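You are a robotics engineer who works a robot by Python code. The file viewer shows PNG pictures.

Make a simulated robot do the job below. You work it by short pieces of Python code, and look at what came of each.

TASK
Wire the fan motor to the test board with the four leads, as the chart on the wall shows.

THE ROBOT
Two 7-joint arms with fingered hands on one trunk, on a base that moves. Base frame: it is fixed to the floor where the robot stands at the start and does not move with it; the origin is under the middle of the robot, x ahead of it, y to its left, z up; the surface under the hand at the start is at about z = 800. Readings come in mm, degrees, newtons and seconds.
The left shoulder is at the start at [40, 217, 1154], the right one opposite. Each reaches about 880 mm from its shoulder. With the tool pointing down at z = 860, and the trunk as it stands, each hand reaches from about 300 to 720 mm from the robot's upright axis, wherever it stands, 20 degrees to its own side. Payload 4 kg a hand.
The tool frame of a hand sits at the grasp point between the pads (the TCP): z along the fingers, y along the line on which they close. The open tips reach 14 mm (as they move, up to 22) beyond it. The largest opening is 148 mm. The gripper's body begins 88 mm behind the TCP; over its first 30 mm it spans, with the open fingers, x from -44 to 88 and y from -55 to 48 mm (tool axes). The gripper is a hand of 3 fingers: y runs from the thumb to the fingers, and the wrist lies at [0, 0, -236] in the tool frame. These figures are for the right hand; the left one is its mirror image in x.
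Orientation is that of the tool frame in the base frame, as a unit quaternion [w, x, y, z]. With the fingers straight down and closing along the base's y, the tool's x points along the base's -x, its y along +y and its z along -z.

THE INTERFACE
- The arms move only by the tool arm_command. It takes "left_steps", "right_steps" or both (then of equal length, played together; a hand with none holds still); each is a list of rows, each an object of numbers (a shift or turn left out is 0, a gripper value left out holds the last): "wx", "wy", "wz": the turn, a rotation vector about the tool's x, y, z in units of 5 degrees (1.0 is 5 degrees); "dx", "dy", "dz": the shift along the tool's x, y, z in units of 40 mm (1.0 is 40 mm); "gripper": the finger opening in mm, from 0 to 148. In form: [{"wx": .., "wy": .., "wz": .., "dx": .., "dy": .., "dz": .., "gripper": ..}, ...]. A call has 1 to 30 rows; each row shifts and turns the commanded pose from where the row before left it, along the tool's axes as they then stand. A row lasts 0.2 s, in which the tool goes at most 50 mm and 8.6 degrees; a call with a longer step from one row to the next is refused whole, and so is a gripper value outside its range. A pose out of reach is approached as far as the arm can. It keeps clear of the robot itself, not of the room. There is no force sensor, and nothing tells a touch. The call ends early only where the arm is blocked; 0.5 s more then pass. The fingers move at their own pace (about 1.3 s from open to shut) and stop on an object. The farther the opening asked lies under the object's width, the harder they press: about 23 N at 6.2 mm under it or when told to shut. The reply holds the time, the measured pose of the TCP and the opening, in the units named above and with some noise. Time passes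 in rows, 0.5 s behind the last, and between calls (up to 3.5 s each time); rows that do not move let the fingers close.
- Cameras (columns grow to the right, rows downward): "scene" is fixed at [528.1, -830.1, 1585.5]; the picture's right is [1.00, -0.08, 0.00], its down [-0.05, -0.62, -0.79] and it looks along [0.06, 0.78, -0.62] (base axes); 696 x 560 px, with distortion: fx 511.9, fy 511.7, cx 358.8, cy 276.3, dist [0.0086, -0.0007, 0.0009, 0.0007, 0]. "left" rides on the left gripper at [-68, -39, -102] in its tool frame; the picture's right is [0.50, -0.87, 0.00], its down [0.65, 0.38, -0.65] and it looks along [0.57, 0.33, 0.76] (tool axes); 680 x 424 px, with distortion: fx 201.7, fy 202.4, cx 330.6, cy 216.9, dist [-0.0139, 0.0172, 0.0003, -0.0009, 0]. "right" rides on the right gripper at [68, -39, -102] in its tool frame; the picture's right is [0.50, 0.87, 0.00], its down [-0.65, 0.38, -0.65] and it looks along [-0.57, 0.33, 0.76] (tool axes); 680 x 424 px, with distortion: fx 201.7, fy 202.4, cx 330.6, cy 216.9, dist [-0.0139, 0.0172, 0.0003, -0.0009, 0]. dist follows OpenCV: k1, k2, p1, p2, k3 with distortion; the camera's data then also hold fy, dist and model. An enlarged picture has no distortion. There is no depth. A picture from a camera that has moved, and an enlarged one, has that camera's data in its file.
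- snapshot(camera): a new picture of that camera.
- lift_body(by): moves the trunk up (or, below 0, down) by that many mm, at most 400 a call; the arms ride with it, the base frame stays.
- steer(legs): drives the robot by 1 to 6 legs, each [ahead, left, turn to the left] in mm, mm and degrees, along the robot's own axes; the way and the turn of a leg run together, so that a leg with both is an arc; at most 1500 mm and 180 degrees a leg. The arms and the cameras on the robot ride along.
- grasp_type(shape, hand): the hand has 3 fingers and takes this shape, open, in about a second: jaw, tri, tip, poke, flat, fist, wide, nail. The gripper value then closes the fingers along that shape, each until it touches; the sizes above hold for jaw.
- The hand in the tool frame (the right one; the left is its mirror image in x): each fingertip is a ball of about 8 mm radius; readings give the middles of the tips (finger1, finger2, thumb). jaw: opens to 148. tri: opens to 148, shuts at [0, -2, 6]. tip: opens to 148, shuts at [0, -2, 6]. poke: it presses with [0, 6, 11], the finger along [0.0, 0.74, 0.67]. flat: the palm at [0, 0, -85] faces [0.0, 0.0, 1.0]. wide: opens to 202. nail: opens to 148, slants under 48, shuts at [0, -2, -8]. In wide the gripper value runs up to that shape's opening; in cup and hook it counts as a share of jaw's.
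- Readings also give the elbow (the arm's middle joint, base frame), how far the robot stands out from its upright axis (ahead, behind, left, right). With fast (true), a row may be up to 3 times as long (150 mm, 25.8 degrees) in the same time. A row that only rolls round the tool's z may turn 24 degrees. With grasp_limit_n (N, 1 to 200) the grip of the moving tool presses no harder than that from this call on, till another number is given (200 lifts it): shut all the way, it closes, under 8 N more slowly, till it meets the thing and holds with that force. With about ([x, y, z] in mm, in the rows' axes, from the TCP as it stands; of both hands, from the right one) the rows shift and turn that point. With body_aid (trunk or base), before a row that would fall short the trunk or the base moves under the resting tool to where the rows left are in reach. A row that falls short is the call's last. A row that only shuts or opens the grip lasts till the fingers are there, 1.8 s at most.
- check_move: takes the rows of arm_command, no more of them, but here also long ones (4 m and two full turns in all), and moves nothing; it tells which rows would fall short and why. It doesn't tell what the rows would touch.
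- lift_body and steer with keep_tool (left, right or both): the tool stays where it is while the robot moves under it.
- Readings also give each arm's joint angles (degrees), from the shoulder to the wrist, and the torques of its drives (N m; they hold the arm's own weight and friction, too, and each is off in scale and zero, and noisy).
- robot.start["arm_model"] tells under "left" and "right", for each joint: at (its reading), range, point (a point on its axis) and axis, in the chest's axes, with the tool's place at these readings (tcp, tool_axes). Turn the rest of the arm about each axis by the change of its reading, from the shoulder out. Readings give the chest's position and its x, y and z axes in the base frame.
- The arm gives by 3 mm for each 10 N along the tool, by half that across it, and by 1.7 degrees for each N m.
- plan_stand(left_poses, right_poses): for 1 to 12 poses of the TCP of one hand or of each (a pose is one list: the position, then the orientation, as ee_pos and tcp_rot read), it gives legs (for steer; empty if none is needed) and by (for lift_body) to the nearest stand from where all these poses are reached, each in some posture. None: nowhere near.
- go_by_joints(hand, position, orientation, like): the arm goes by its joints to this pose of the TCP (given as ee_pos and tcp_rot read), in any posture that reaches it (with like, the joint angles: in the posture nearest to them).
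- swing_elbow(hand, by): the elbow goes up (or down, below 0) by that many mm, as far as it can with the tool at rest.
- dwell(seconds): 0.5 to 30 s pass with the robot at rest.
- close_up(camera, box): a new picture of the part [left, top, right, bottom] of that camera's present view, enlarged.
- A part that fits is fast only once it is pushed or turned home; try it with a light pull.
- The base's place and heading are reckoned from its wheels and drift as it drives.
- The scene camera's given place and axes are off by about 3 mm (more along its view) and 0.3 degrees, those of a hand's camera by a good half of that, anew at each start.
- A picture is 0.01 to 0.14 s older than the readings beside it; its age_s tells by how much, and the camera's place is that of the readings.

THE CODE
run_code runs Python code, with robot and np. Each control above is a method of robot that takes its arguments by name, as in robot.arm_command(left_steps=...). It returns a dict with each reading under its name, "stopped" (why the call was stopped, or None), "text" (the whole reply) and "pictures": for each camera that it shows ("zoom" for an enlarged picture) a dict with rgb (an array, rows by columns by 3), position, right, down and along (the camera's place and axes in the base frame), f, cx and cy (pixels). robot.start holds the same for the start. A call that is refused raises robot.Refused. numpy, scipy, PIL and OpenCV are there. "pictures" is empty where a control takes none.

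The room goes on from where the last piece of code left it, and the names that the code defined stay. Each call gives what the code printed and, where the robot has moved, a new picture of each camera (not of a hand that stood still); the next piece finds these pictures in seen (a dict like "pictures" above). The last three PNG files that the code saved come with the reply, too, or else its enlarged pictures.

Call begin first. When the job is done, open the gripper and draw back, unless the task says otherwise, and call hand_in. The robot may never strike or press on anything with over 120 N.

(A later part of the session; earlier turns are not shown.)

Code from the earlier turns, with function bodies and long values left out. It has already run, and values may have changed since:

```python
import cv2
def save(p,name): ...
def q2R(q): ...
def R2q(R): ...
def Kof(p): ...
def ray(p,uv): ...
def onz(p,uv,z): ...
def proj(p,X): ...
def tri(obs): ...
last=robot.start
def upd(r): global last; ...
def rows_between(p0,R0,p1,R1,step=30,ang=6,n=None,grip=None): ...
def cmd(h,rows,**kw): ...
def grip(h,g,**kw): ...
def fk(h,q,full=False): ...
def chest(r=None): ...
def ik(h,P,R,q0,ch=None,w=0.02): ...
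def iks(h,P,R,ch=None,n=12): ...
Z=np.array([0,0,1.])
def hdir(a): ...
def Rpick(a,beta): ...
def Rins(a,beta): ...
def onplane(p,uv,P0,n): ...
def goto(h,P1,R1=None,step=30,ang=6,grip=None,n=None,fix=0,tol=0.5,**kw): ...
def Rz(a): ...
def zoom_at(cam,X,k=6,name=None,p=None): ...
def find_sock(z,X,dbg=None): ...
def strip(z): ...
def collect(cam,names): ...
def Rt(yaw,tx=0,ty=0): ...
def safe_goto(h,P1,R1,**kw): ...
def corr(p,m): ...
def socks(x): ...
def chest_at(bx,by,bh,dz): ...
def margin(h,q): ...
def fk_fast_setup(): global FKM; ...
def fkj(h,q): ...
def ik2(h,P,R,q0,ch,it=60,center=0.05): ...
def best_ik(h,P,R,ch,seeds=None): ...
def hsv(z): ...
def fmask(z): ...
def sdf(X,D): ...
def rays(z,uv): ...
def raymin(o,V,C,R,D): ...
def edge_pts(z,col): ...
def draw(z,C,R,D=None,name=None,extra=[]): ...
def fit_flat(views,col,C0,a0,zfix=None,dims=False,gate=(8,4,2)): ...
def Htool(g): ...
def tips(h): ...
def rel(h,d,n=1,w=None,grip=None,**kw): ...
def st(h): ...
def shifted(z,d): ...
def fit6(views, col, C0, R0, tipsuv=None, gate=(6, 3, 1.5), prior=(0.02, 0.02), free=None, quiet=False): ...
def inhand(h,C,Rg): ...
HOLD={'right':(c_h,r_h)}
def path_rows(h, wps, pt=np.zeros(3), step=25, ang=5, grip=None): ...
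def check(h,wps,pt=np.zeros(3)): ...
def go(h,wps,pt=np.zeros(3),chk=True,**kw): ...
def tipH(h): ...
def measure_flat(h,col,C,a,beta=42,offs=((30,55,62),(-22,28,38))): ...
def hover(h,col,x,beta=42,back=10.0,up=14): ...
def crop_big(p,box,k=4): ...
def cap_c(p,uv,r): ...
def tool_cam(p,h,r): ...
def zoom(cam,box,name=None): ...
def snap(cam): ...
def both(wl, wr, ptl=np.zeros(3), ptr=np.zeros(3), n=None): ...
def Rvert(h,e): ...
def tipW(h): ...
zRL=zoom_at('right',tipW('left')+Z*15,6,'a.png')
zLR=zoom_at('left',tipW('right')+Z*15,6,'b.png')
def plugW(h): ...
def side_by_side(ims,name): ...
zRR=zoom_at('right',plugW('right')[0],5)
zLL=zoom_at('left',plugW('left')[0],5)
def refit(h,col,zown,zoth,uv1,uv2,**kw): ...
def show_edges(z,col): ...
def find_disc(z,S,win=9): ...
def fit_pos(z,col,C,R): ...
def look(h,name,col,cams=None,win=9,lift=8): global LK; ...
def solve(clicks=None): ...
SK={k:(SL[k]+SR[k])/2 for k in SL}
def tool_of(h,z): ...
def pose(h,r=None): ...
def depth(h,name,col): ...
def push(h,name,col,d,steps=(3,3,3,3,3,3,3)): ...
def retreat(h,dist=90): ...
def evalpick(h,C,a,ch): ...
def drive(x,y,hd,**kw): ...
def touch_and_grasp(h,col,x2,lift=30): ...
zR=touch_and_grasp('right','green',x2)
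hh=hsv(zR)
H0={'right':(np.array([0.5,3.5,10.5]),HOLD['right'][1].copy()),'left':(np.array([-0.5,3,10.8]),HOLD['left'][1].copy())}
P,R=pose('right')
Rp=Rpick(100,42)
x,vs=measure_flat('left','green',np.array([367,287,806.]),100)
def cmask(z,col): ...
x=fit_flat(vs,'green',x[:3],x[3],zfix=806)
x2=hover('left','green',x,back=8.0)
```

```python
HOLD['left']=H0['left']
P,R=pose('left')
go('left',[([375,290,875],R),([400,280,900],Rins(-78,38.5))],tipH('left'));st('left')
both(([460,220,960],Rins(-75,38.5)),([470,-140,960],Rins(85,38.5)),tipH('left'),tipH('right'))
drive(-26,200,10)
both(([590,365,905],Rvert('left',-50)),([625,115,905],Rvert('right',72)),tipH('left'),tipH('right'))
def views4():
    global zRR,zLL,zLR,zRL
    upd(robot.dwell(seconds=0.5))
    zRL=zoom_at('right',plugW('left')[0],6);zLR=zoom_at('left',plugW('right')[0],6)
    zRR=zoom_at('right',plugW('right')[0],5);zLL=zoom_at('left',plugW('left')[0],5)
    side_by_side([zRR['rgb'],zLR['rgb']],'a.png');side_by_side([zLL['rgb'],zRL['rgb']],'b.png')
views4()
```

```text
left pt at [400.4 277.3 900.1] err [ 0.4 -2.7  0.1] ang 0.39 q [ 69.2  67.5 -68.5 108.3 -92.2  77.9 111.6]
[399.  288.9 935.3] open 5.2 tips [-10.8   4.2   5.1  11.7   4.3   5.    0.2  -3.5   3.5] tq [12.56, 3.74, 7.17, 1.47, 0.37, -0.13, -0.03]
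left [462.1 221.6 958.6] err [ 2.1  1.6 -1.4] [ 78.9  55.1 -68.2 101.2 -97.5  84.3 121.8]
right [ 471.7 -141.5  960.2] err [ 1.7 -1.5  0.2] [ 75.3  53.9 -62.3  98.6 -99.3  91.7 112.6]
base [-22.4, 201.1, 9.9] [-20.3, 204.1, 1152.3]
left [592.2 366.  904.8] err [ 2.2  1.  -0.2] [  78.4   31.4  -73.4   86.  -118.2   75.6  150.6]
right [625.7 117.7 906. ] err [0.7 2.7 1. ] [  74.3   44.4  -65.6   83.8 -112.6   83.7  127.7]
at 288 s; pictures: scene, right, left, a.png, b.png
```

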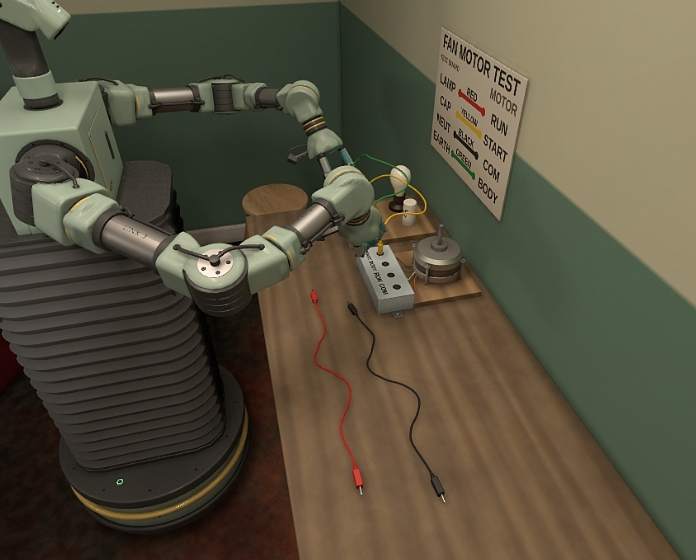

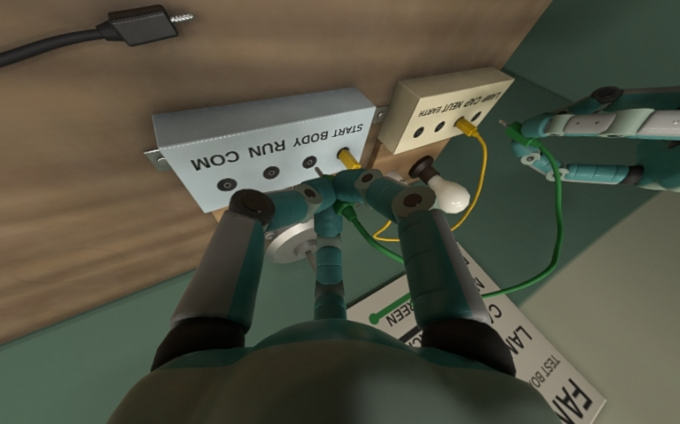

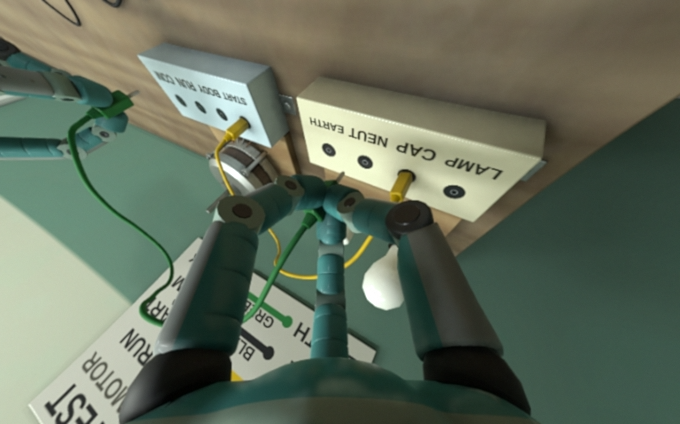

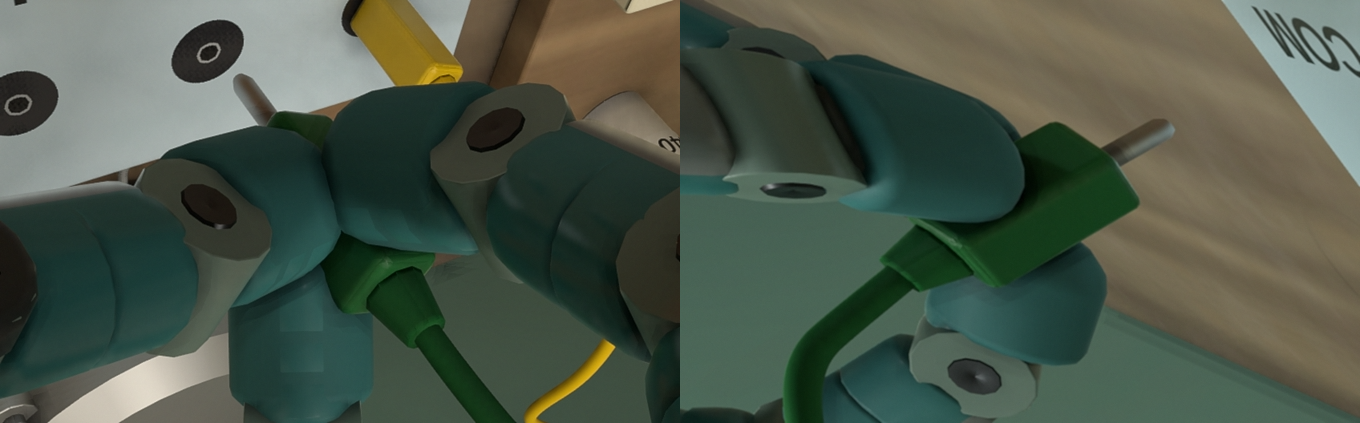

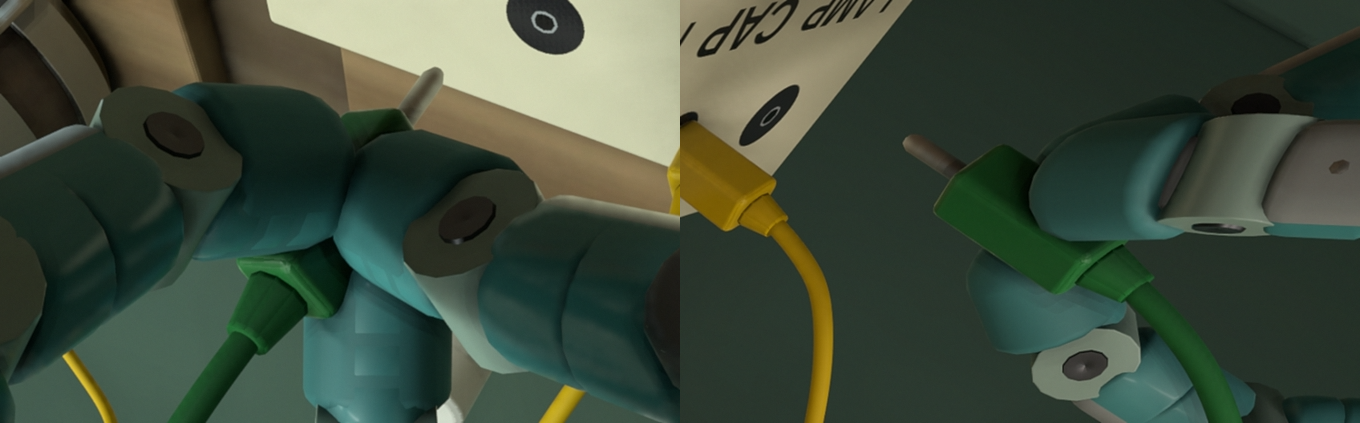

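```python
def refit(h,col,zown,zoth,uv1,uv2,**kw):
    P,R=tool_of(h,zown);c,r=HOLD[h]
    Cg,Rg,offs=fit6([zown,zoth],col,P+R@c,R@r,[uv1,uv2],free=[1],prior=(0.15,0.02),**kw)
    HOLD[h]=(R.T@(Cg-P),R.T@Rg);print(h,HOLD[h][0],np.round(HOLD[h][1][:,0],3).tolist(),'tip',tipH(h),'world axis',np.round(Rg[:,0],3).tolist())
    return [draw(zown,Cg,Rg),draw(shifted(zoth,offs[1]),Cg,Rg)]
side_by_side(refit('right','green',zRR,zLR,(242,83),(484,130)),'b.png')
side_by_side(refit('left','green',zLL,zRL,(434,77),(232,144)),'c.png')
SOFF={}
go('left',[(SK['EARTH']+Z*45+[-15,5,0],Rvert('left',-50)),(SK['EARTH']+Z*14,Rvert('left',-50))],tipH('left'),step=15)
upd(robot.dwell(seconds=0.5))
d=look('left','EARTH','green',win=12)
```

```text
n [43, 73] rms 0.13 dx [-1.2 -1.5  0.3  2.6 -0.7  2.1 -3.4  2.3  4.5]
right [1.1 2.2 9.3] [-0.014, -0.572, 0.82] tip [  0.7 -14.1  32.7] world axis [0.029, -0.024, -0.999]
n [60, 71] rms 0.27 dx [-0.4 -0.2  0.6  5.8  0.4 -1.  -1.7 -3.2  0.7]
left [-0.9  3.3 10.2] [0.003, -0.577, 0.817] tip [ -0.8 -13.2  33.5] world axis [0.016, 0.009, -1.0]
left pt at [646.6 321.9 858.9] err [0.3 0.1 0.7] ang 0.24 q [  75.9   18.8  -73.8   66.2 -116.8   71.3  143.2]
left socket [647.6 321.4 844.2] r 9.11 n 90 tip px [313.6 250.3]
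right socket [646.9 324.7 844.2] r 9.07 n 90 tip px [357.7 235.2]
tip - socket [1.83, -0.15, 12.63] miss [0.15, 0.16] own only [-0.9, 0.6, 14.6]
at 290 s; pictures: scene, left, b.png, c.png, a.png
```

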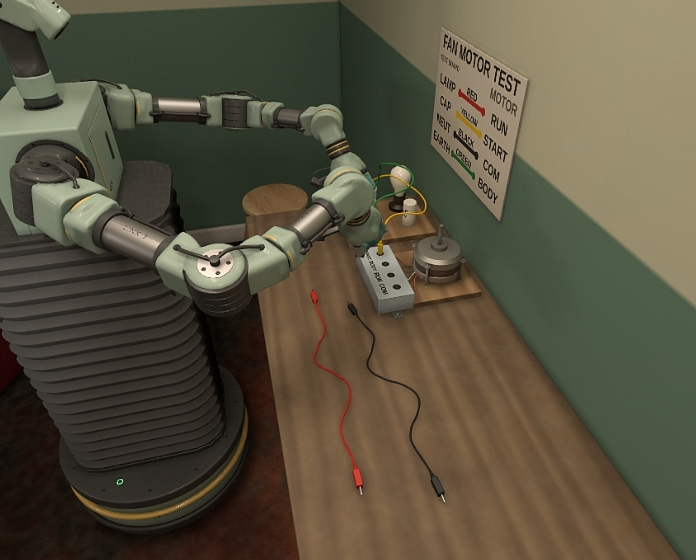

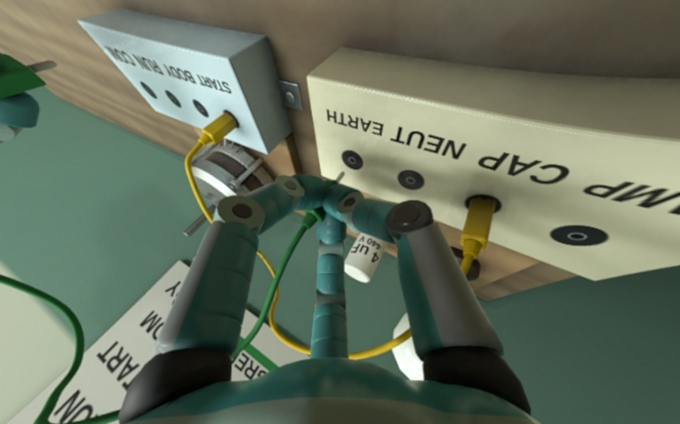

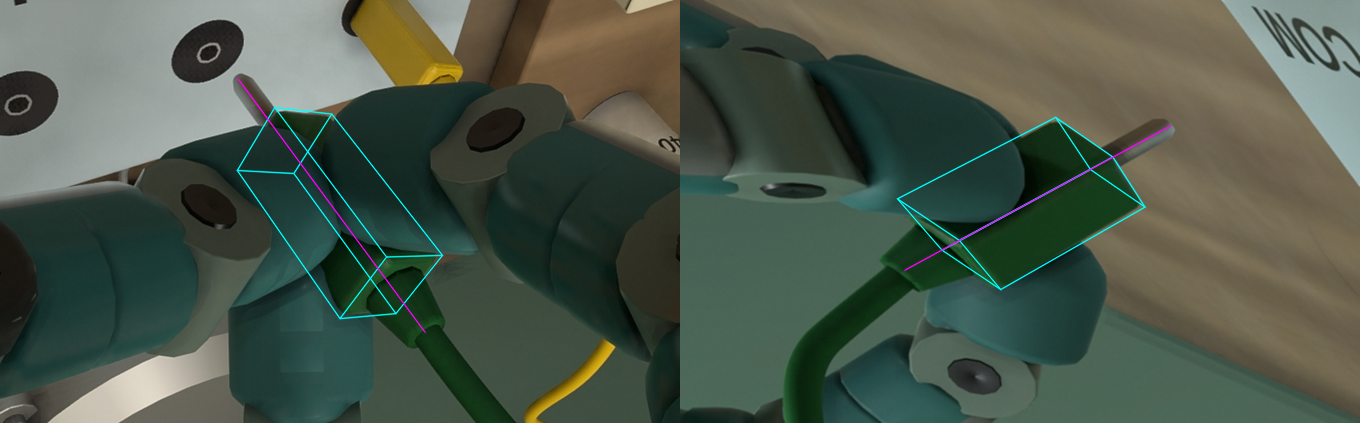

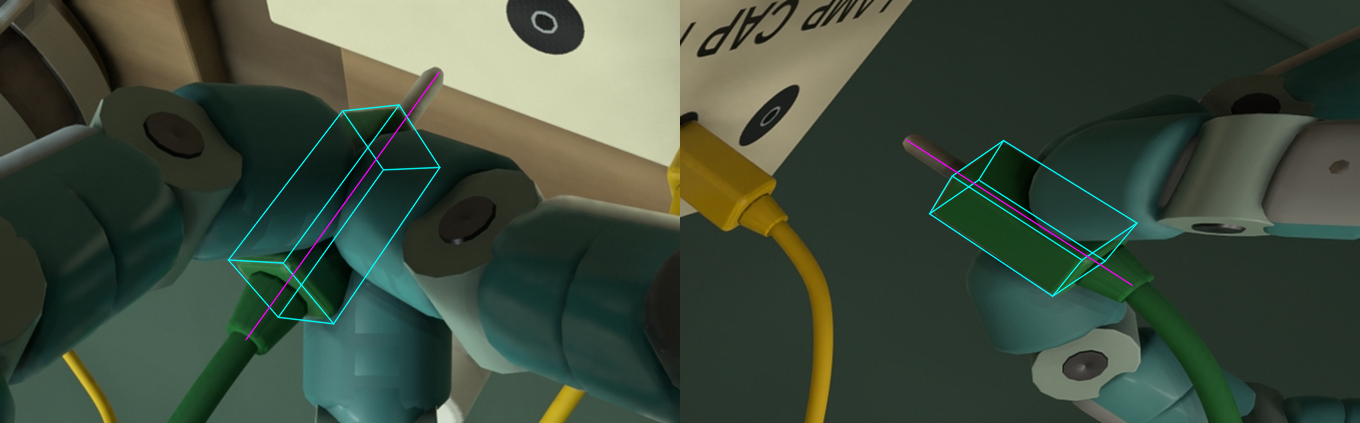

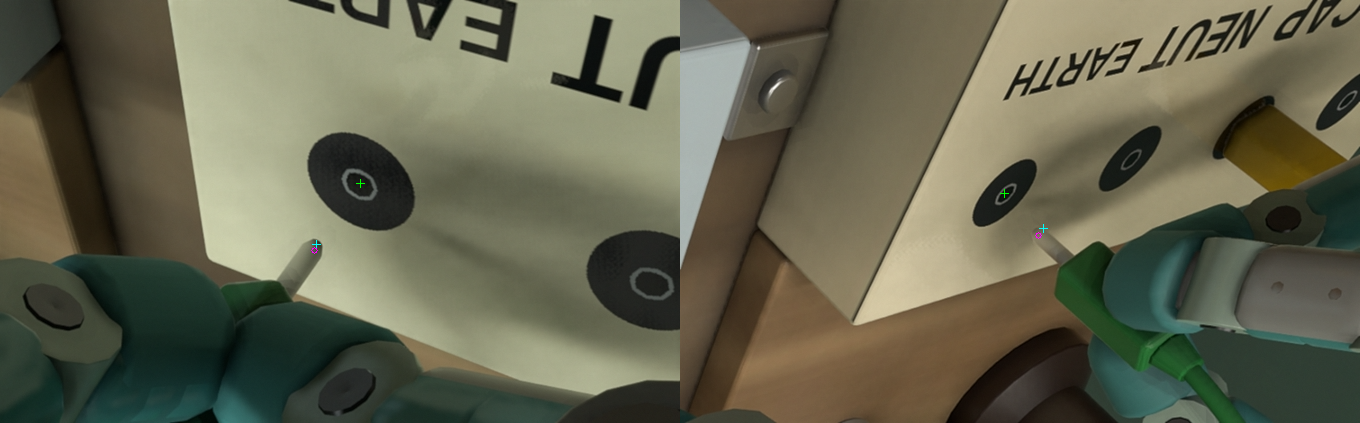

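```python
rel('left',[-d[0],-d[1],4-d[2]],n=3);st('left')
upd(robot.dwell(seconds=0.5))
d=look('left','EARTH','green',win=5)
```

```text
[639.1 331.5 885.4] open 5.2 tips [-10.8   4.2   5.1  11.7   4.3   5.    0.2  -3.5   3.5] tq [22.35, -0.17, 7.02, 2.37, 0.26, -0.13, -0.14]
left socket [646.6 322.8 844.2] r 9.01 n 84 tip px [354.  207.9]
right socket [646.9 324.7 844.2] r 9.08 n 87 tip px [343.1 208.7]
tip - socket [-0.15, 0.69, 4.86] miss [0.17, 0.18] own only [-1.9, 1.1, 6.0]
at 293 s; pictures: scene, left, a.png
```

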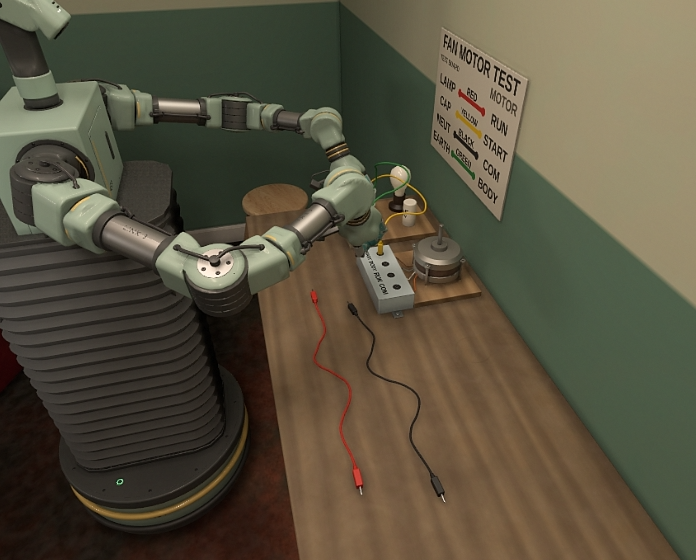

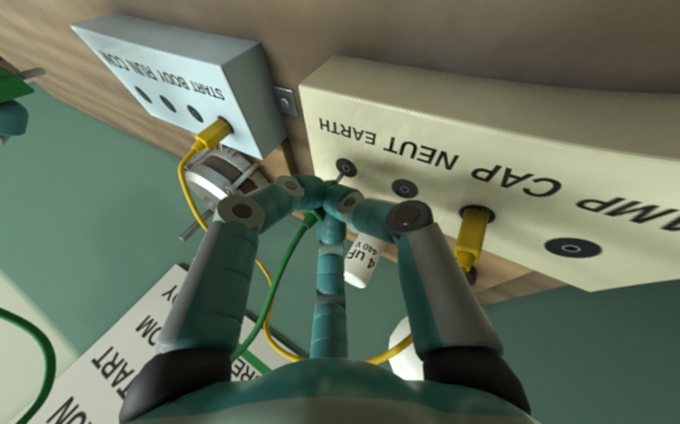

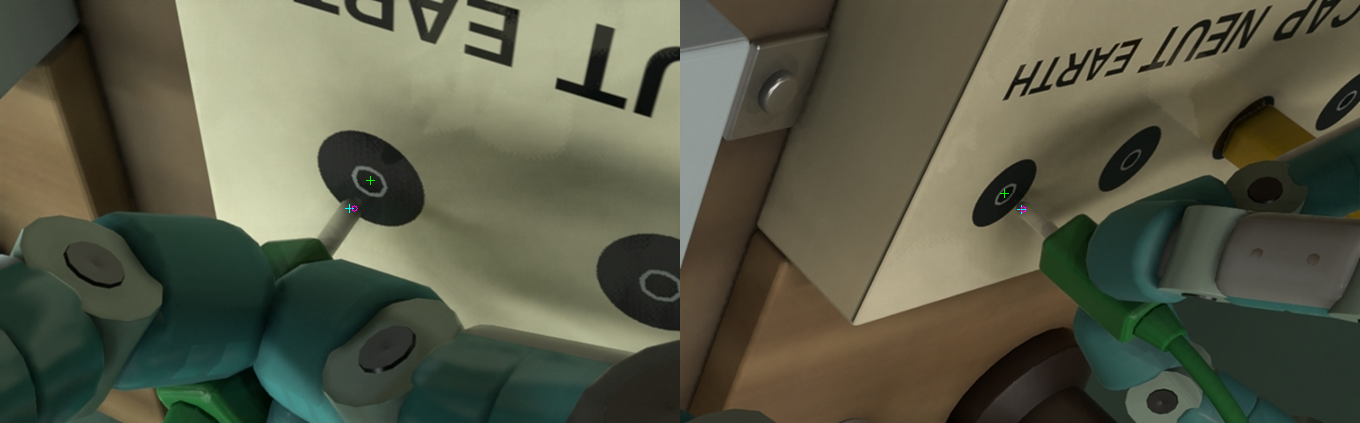

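```python
def push(h,name,col,d,steps=(3,3,3,3,3,3,3,2)):
    global TFREE
    TFREE=t0=last[h+'_joint torques'][0]
    rel(h,[-d[0],-d[1],-(d[2]-2)],n=1)
    rel(h,[0,0,-5],n=3);st(h);z,g0=depth(h,name,col)
    for i,s in enumerate(steps):
        rel(h,[0,0,-s],n=2);st(h);z,g=depth(h,name,col)
        if (g<1.5 and g0-g<0.5) or t0-last[h+'_joint torques'][0]>11.5: break
        if i==1 and g>12.5: print('not entering');break
        g0=g
    side_by_side([zoom_at(h,SK[name]+Z*15,5)['rgb'],z['rgb']],'a.png')
push('left','EARTH','green',d)
```

```text
[640.7 330.2 878.6] open 5.4 tips [-10.8   4.2   5.1  11.7   4.3   5.    0.2  -3.5   3.5] tq [20.95, -0.48, 6.4, 2.66, 0.07, -0.16, -0.07]
   gap under body 12.0, side 0.2
[639.  329.5 876.9] open 5.7 tips [-10.8   4.2   5.1  11.7   4.3   5.   -0.2  -4.6   2.9] tq [18.86, -0.6, 5.51, 2.35, 0.24, 0.19, -0.13]
   gap under body 10.1, side 0.3
[639.6 330.6 872.7] open 5.7 tips [-10.8   4.2   5.1  11.7   4.3   5.   -0.2  -4.6   2.9] tq [19.1, -0.83, 5.5, 1.97, 0.13, 0.1, -0.13]
   gap under body 7.3, side 0.0
[641.  331.6 872.4] open 5.8 tips [-10.8   4.2   5.1  11.7   4.3   5.   -0.2  -4.6   2.9] tq [17.46, -1.2, 4.91, 1.46, 0.08, 0.34, -0.17]
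   gap under body 6.3, side 0.3
[639.4 330.4 871.7] open 5.8 tips [-10.8   4.2   5.1  11.7   4.3   5.   -0.2  -4.6   2.9] tq [15.47, -0.53, 3.84, 2.04, -0.02, 0.6, -0.04]
   gap under body 5.6, side 0.5
[640.3 330.7 870.3] open 6.5 tips [-10.8   4.2   5.1   9.6   3.6   5.4  -0.2  -4.6   2.9] tq [13.9, -1.3, 2.78, 0.96, -0.18, 0.89, -0.15]
   gap under body 4.3, side 0.4
[639.3 330.4 865.8] open 5.6 tips [-10.8   4.2   5.1   9.6   3.6   5.4  -0.2  -4.6   2.9] tq [14.67, -0.57, 2.97, 0.74, -0.21, 0.69, -0.16]
   gap under body 0.7, side 0.3
[639.2 330.5 865.5] open 6.0 tips [-10.9   4.5   4.5  10.5   6.    5.1   0.6  -2.9   3.1] tq [13.42, 0.0, 2.13, 0.94, -0.34, 0.9, -0.16]
   gap under body 0.8, side 0.3
at 300 s; pictures: scene, left, a.png
```

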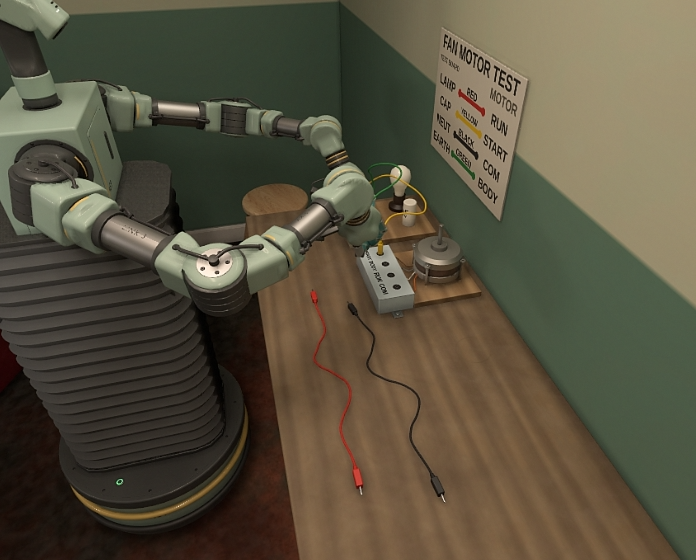

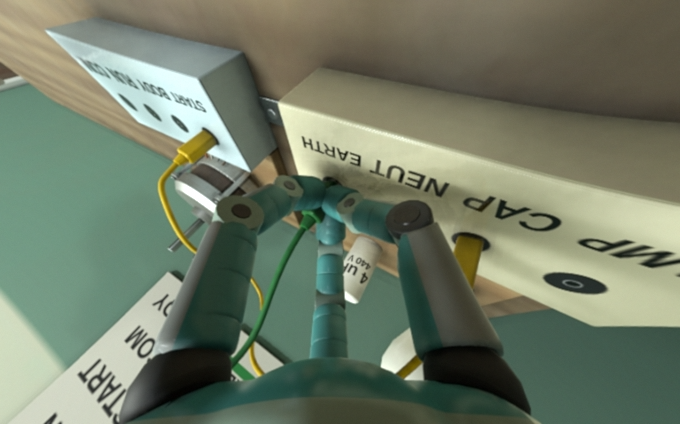

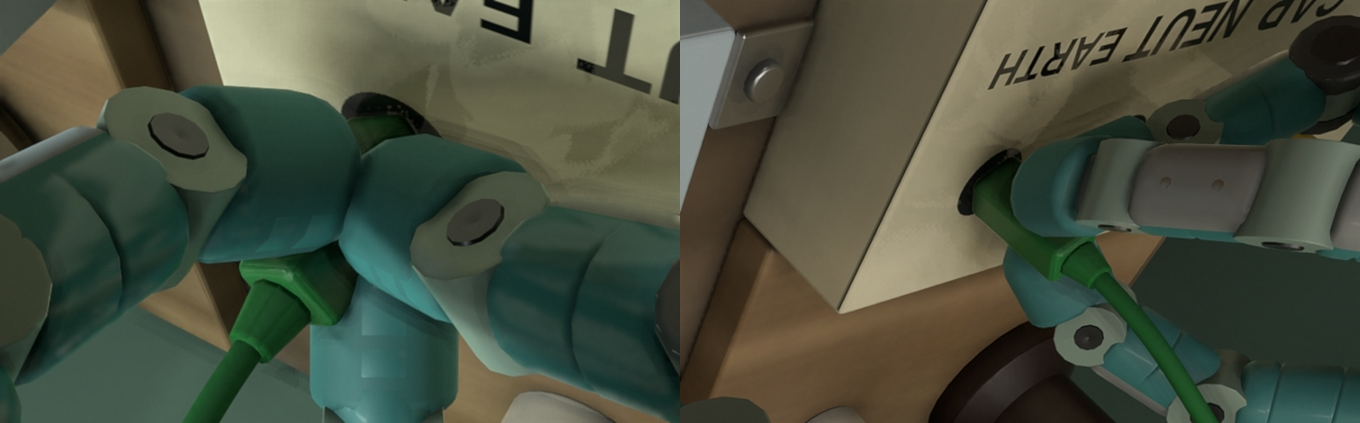

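```python
def unload(h,name,col):
    rel(h,[0,0,8],n=3);st(h)
    for i in range(3):
        if last[h+'_joint torques'][0]>TFREE+0.8: break
        rel(h,[0,0,1.5],n=1);st(h)
    depth(h,name,col);rel(h,[0,0,-2],n=1);st(h)
unload('left','EARTH','green')
go('right',[(SK['BODY']+Z*45+[-12,-8,0],Rvert('right',72)),(SK['BODY']+Z*14,Rvert('right',72))],tipH('right'),step=15)
upd(robot.dwell(seconds=0.5))
d=look('right','BODY','green',win=12)
```

```text
[639.1 330.2 866.3] open 5.5 tips [-10.9   4.5   4.5  11.6   5.    4.8  -0.2  -4.7   3.4] tq [19.59, -1.55, 5.29, 2.88, 0.36, 0.32, -0.08]
[638.4 331.3 866.8] open 5.5 tips [-10.9   4.5   4.5  11.6   5.    4.8  -0.2  -4.7   3.4] tq [20.75, -0.72, 5.58, 2.94, 0.38, 0.44, -0.11]
[640.  330.7 866.3] open 5.5 tips [-11.3   4.4   4.2  10.9   3.9   5.    0.1  -3.7   3.5] tq [23.93, -1.14, 7.81, 3.46, 0.48, -0.36, -0.06]
   gap under body 0.3, side 0.1
[640.1 330.6 866.3] open 5.5 tips [-11.3   4.4   4.2  10.9   3.9   5.    0.1  -3.7   3.5] tq [22.45, -1.42, 7.9, 3.05, 0.4, -0.44, -0.11]
right pt at [676.8 147.9 859.4] err [ 1.1 -2.4  1. ] ang 0.35 q [  73.3   33.4  -66.3   63.3 -110.4   80.7  118. ]
right socket [675.7 149.7 844.3] r 9.07 n 90 tip px [352.  256.1]
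left socket [674.4 149.8 844.3] r 9.07 n 90 tip px [302.2 242.4]
tip - socket [2.78, -0.49, 13.47] miss [0.05, 0.08] own only [1.1, -1.8, 15.1]
at 306 s; pictures: scene, right, a.png
```

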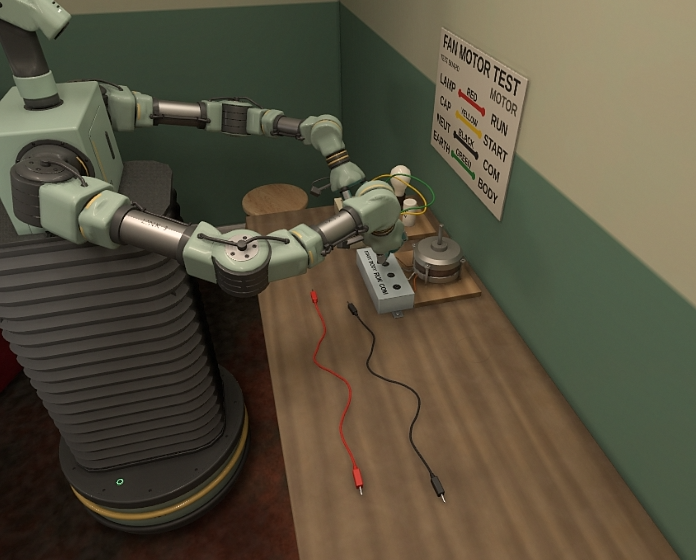

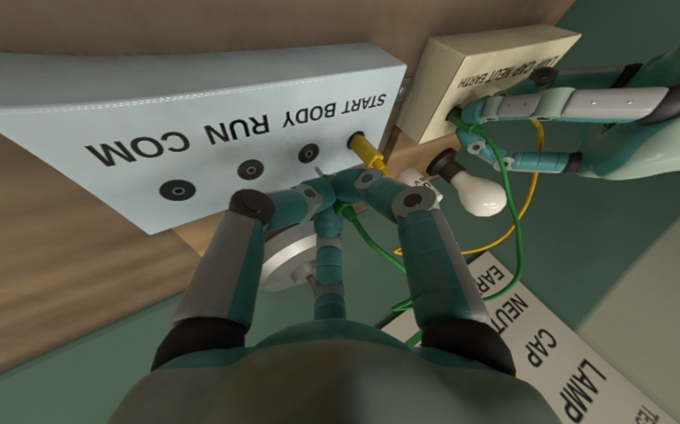

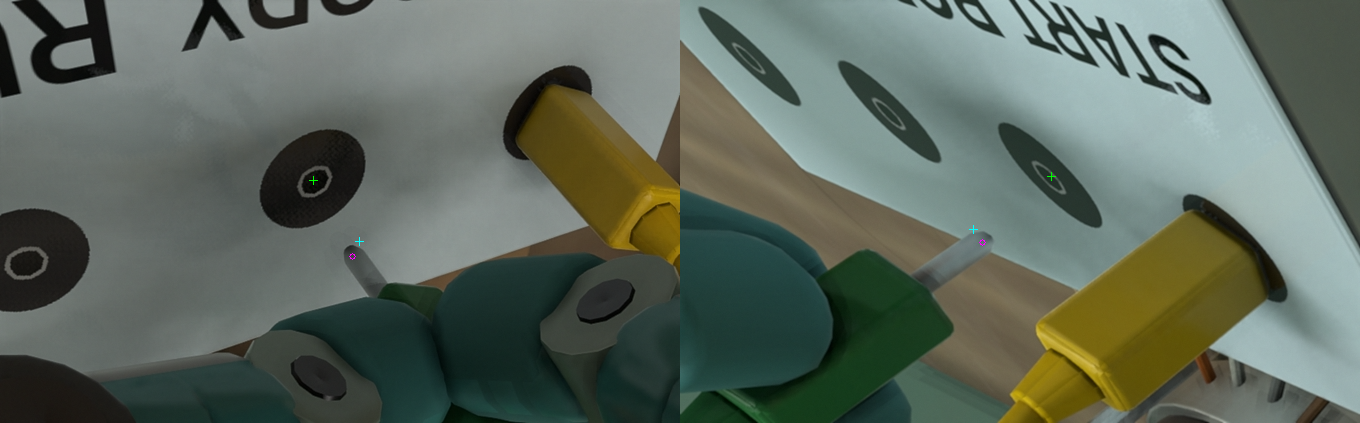

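```python
rel('right',[-d[0],-d[1],4-d[2]],n=3);st('right')
upd(robot.dwell(seconds=0.5))
d=look('right','BODY','green',win=5)
```

```text
[671.4 142.  885.3] open 7.0 tips [ 10.1   3.7   4.9 -10.6   3.6   5.2   0.2  -5.3   4.2] tq [21.04, 1.49, 5.92, 1.73, 0.41, -0.27, 0.07]
right socket [677.4 149.6 844.3] r 9.16 n 83 tip px [327.3 201.4]
left socket [674.5 149.8 844.3] r 9.07 n 87 tip px [343.1 187.6]
tip - socket [-1.24, 0.21, 3.32] miss [0.04, 0.09] own only [-3.8, -1.9, 6.0]
at 308 s; pictures: scene, right, a.png
```

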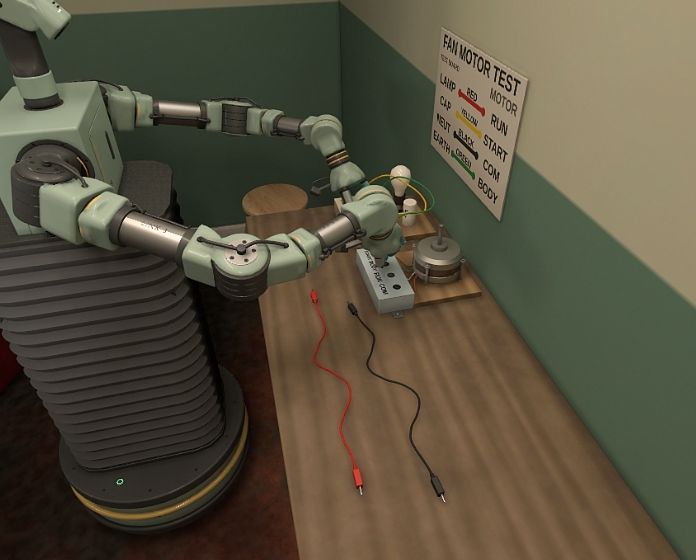

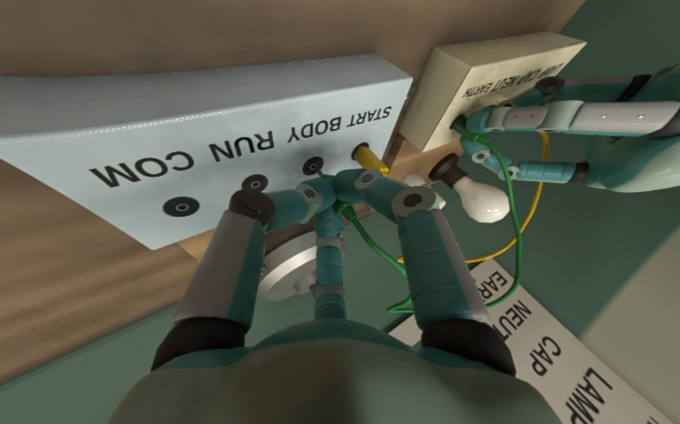

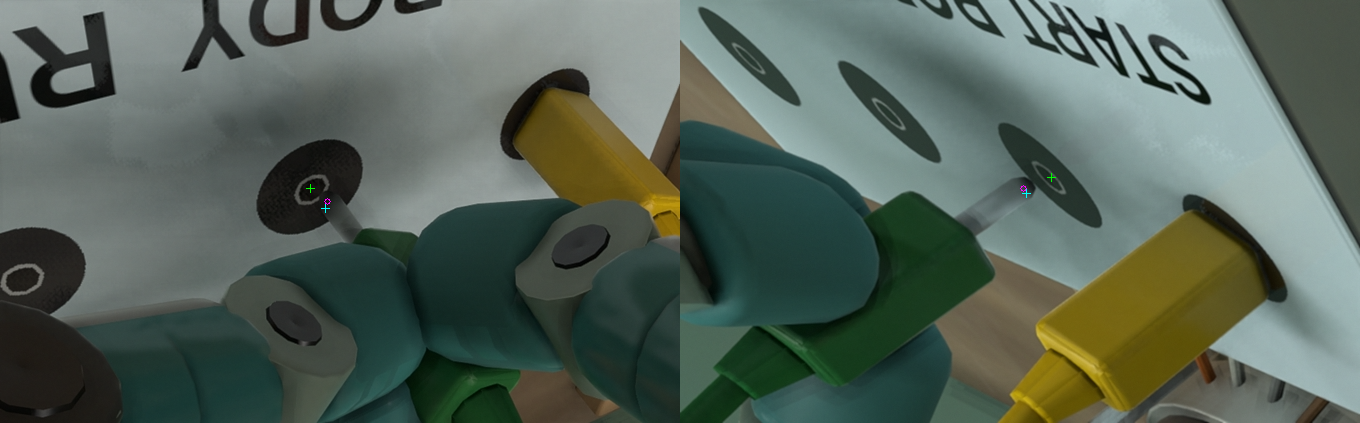

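```python
rel('right',[-d[0]*0.8,-d[1]*0.8,0],n=1)
upd(robot.dwell(seconds=0.5))
d=look('right','BODY','green',win=5)
if np.linalg.norm(d[:2])<1.0: push('right','BODY','green',d)
```

```text
right socket [676.2 151.1 844.3] r 9.11 n 85 tip px [332.2 199.1]
left socket [674.5 149.8 844.3] r 9.07 n 87 tip px [347.2 192.3]
tip - socket [0.11, -0.31, 3.0] miss [0.04, 0.08] own only [-2.0, -2.0, 5.2]
[672.7 143.3 879.3] open 7.0 tips [ 10.1   3.7   4.9 -10.6   3.6   5.2   0.2  -5.3   4.2] tq [19.86, -0.24, 5.4, 2.28, 0.3, -0.23, 0.23]
   gap under body 11.8, side 0.5
[672.2 141.8 876.2] open 7.0 tips [ 10.1   3.7   4.9 -10.6   3.6   5.2   0.2  -5.2   3.3] tq [18.04, 0.5, 4.78, 1.4, 0.34, 0.02, 0.13]
   gap under body 9.7, side 0.3
[670.9 142.3 873.4] open 7.2 tips [ 10.1   3.7   4.9 -10.6   3.6   5.2   0.2  -5.2   3.3] tq [18.68, 0.53, 4.74, 1.82, 0.45, 0.01, 0.13]
   gap under body 6.9, side 0.2
[671.5 142.9 872.7] open 7.5 tips [  8.9   3.9   5.5 -10.6   3.6   5.2   0.2  -5.2   3.3] tq [16.43, -0.73, 3.91, 1.3, 0.26, 0.1, 0.08]
   gap under body 6.2, side 0.3
[671.9 141.8 871.7] open 7.6 tips [  8.9   3.9   5.5 -11.    4.4   4.9   0.2  -5.2   3.3] tq [15.32, -0.5, 2.79, 0.94, 0.13, 0.2, 0.08]
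   gap under body 5.3, side 0.4
[672.1 142.2 870.1] open 8.3 tips [  8.9   3.9   5.5 -11.    4.4   4.9   0.2  -5.2   3.3] tq [13.21, -1.05, 2.12, 0.57, -0.22, 0.12, -0.02]
   gap under body 4.5, side 0.4
[672.2 141.1 866. ] open 8.4 tips [  8.9   3.9   5.5 -11.    4.4   4.9   0.2  -5.2   3.3] tq [14.57, -1.05, 2.87, 0.71, 0.0, 0.19, 0.11]
   gap under body -0.7, side 0.1
[672.3 140.9 865.7] open 8.3 tips [  8.9   3.9   5.5 -11.    4.4   4.9  -0.3  -4.9   3.1] tq [12.94, 0.64, 1.67, -0.01, -0.24, 0.2, 0.05]
   gap under body -0.4, side 0.1
at 316 s; pictures: scene, right, a.png
```

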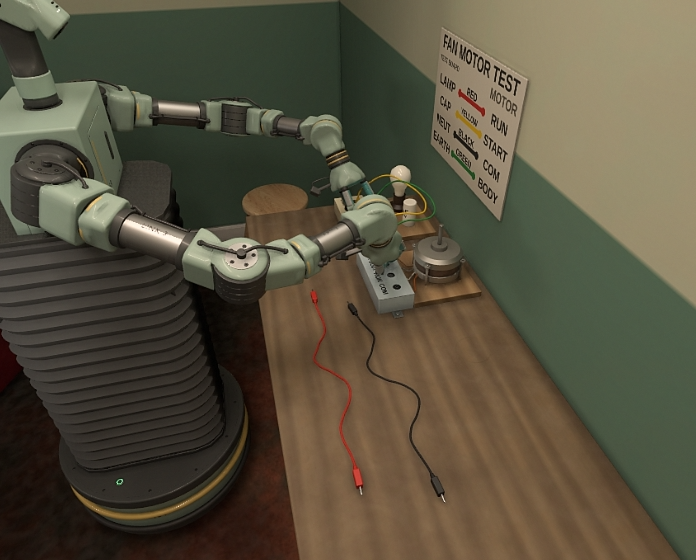

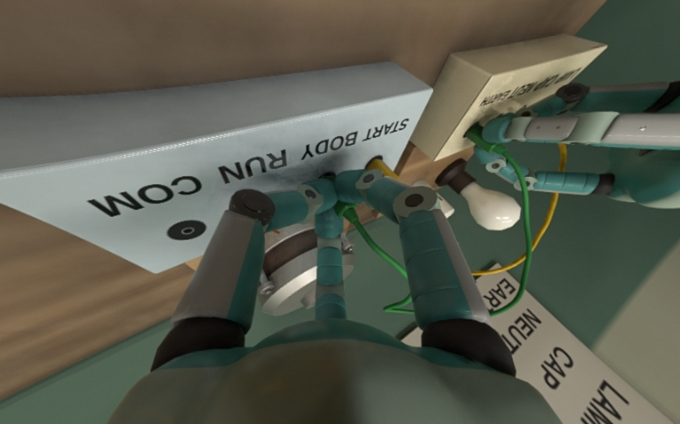

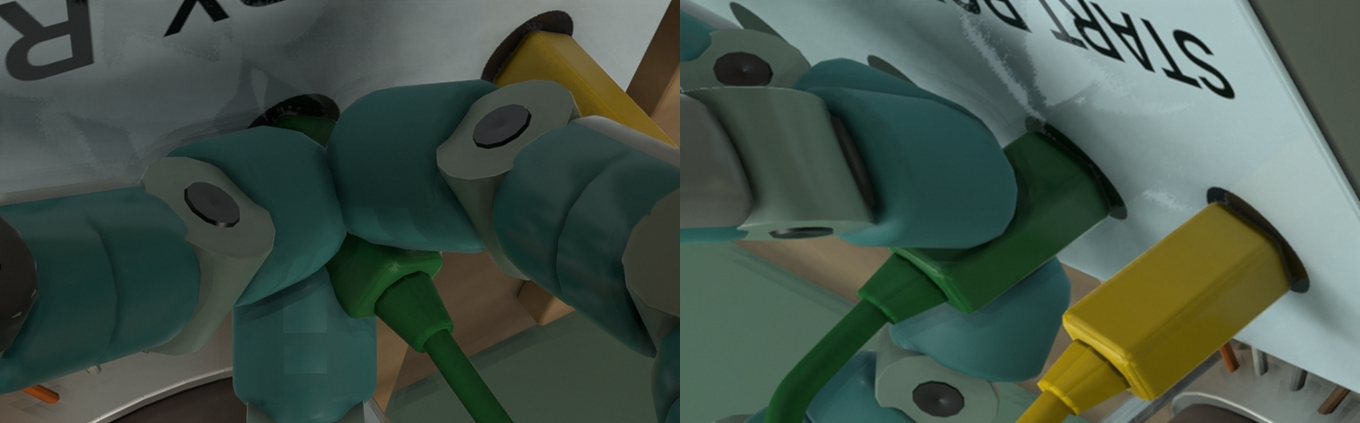

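```python
unload('right','BODY','green')
for h in('left','right'):
    grip(h,20);st(h)
retreat('left');retreat('right')
both(([470,500,1000],Rins(-70,25)),([540,20,1000],Rins(95,25)))
drive(25,-150,0)
zs=zoom('scene',[320,150,500,330],'a.png')
```

```text
[671.9 140.8 866.4] open 8.2 tips [  8.9   3.9   5.5 -11.    4.4   4.9  -0.4  -4.8   2.4] tq [18.89, -0.09, 4.18, 2.34, 0.7, 0.47, 0.18]
[671.9 140.8 866.5] open 8.1 tips [  8.9   3.9   5.5 -11.    4.4   4.9  -0.4  -4.8   2.4] tq [20.39, -0.45, 5.21, 2.25, 0.71, 0.1, 0.0]
[671.2 140.1 867.9] open 8.1 tips [  8.9   3.9   5.5 -11.    4.4   4.9  -0.4  -4.8   2.4] tq [21.33, -0.55, 5.63, 2.79, 0.77, 0.18, 0.14]
[671.2 140.3 868.2] open 8.1 tips [  8.9   3.9   5.5 -11.    4.4   4.9  -0.4  -4.8   2.4] tq [23.12, -0.73, 6.34, 2.94, 1.01, 0.1, 0.13]
   gap under body -1.0, side 0.3
[671.3 140.5 868.3] open 8.0 tips [  8.9   3.9   5.5 -11.    4.4   4.9  -0.4  -4.8   2.4] tq [21.98, -1.01, 6.85, 2.69, 1.1, -0.25, 0.12]
[639.8 329.8 867. ] open 19.3 tips [-15.6   8.9   6.   16.2   9.    6.    0.3 -17.2   4.9] tq [21.08, 0.5, 6.14, 1.98, 0.06, 0.09, -0.11]
[670.8 141.9 868.3] open 19.2 tips [ 15.1   7.2   6.4 -14.7   7.9   5.6   0.2 -16.2   6. ] tq [21.03, 0.91, 5.77, 1.49, 0.38, -0.14, 0.1]
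[591.6 384.  952.2] open 24.6 tips [-17.8  10.8   6.3  18.   10.8   6.5   0.4 -21.5   6.4] tq [20.76, 0.03, 7.29, 1.42, 0.22, -0.09, -0.21]
[649.4  73.4 956.5] open 25.6 tips [ 18.2   9.8   5.4 -18.2  10.1   6.5  -0.3 -21.1   6.2] tq [20.14, 1.92, 6.43, 1.08, 0.43, -0.1, 0.09]
left [ 470.   500.2 1000.7] err [0.  0.2 0.7] [  89.7   49.6  -77.3   93.9 -105.4   98.   115.7]
right [540.2  19.5 999.2] err [ 0.2 -0.5 -0.8] [  86.7   55.4  -73.    89.6 -106.5  106.8   96.5]
base [19.7, -144.2, 0.0] [26.3, -147.9, 1151.8]
at 337 s; pictures: scene, right, left, a.png
```

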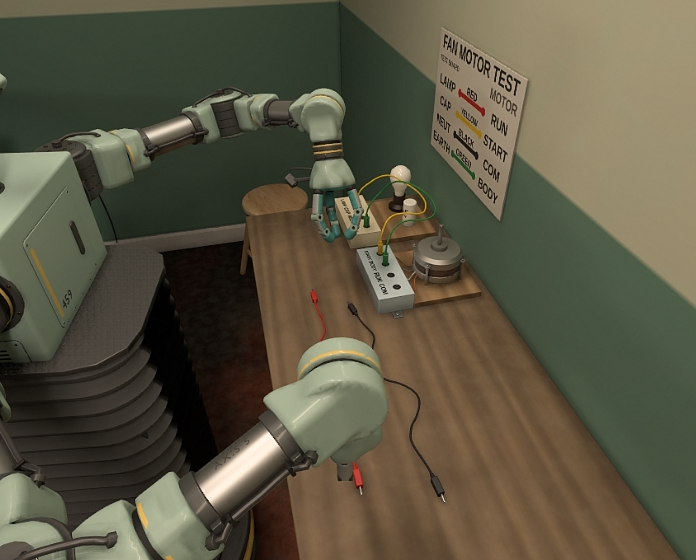

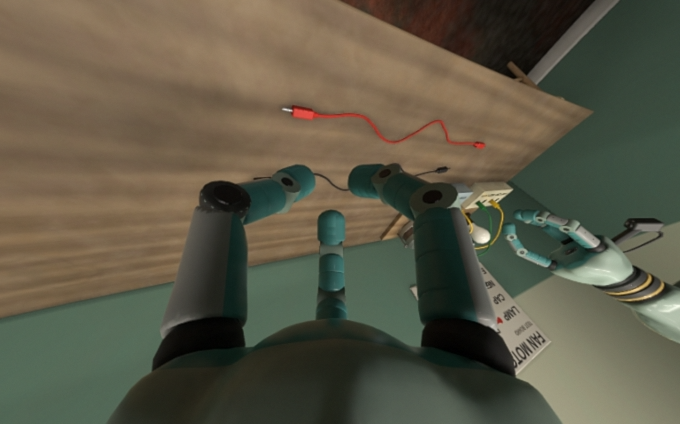

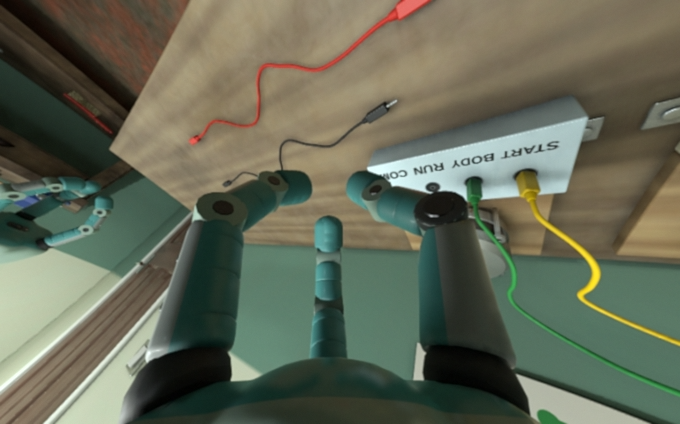

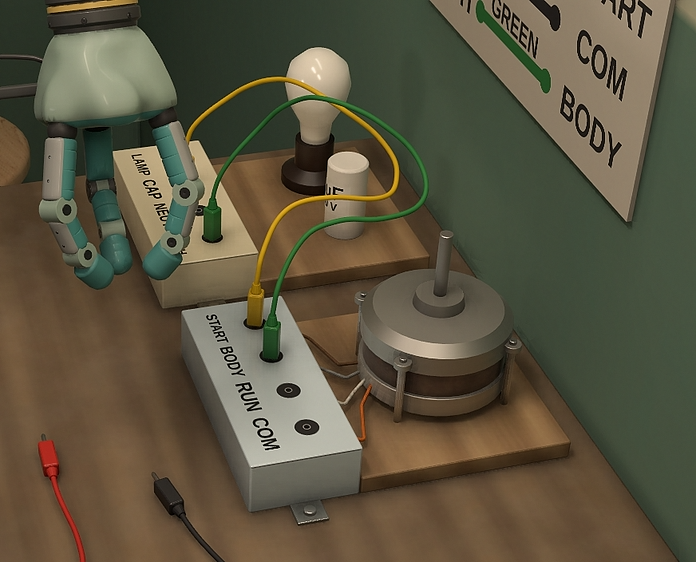

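```python
Rp=Rpick(-84,42)
go('right',[([585,-330,920],Rp)],Htool(24),grip=24)
x,vs=measure_flat('right','red',np.array([566,-378,805.7]),-84)
```

```text
right pt at [ 586.5 -331.2  918.3] err [ 1.5 -1.2 -1.7] ang 0.34 q [ 101.     5.  -122.4   75.8 -143.5  132.4  101.5]
right pt at [ 591.  -318.8  868.6] err [0.9 1.3 0.9] ang 0.21 q [  94.6    2.5 -122.4   70.6 -144.9  129.2  103.7]
right pt at [ 541.1 -353.8  842.8] err [-0.1 -1.4 -0.9] ang 0.40 q [  93.3    9.3 -123.9   86.4 -146.7  128.6  115.3]
fit [564.52, -378.53, 803.12, -82.4, 28.5, 11.4, 11.1, 1.2, 8.0, 4.3, 3.05] n [119, 102] rms 0.36
at 344 s; pictures: scene, right, a.png, b.png
```

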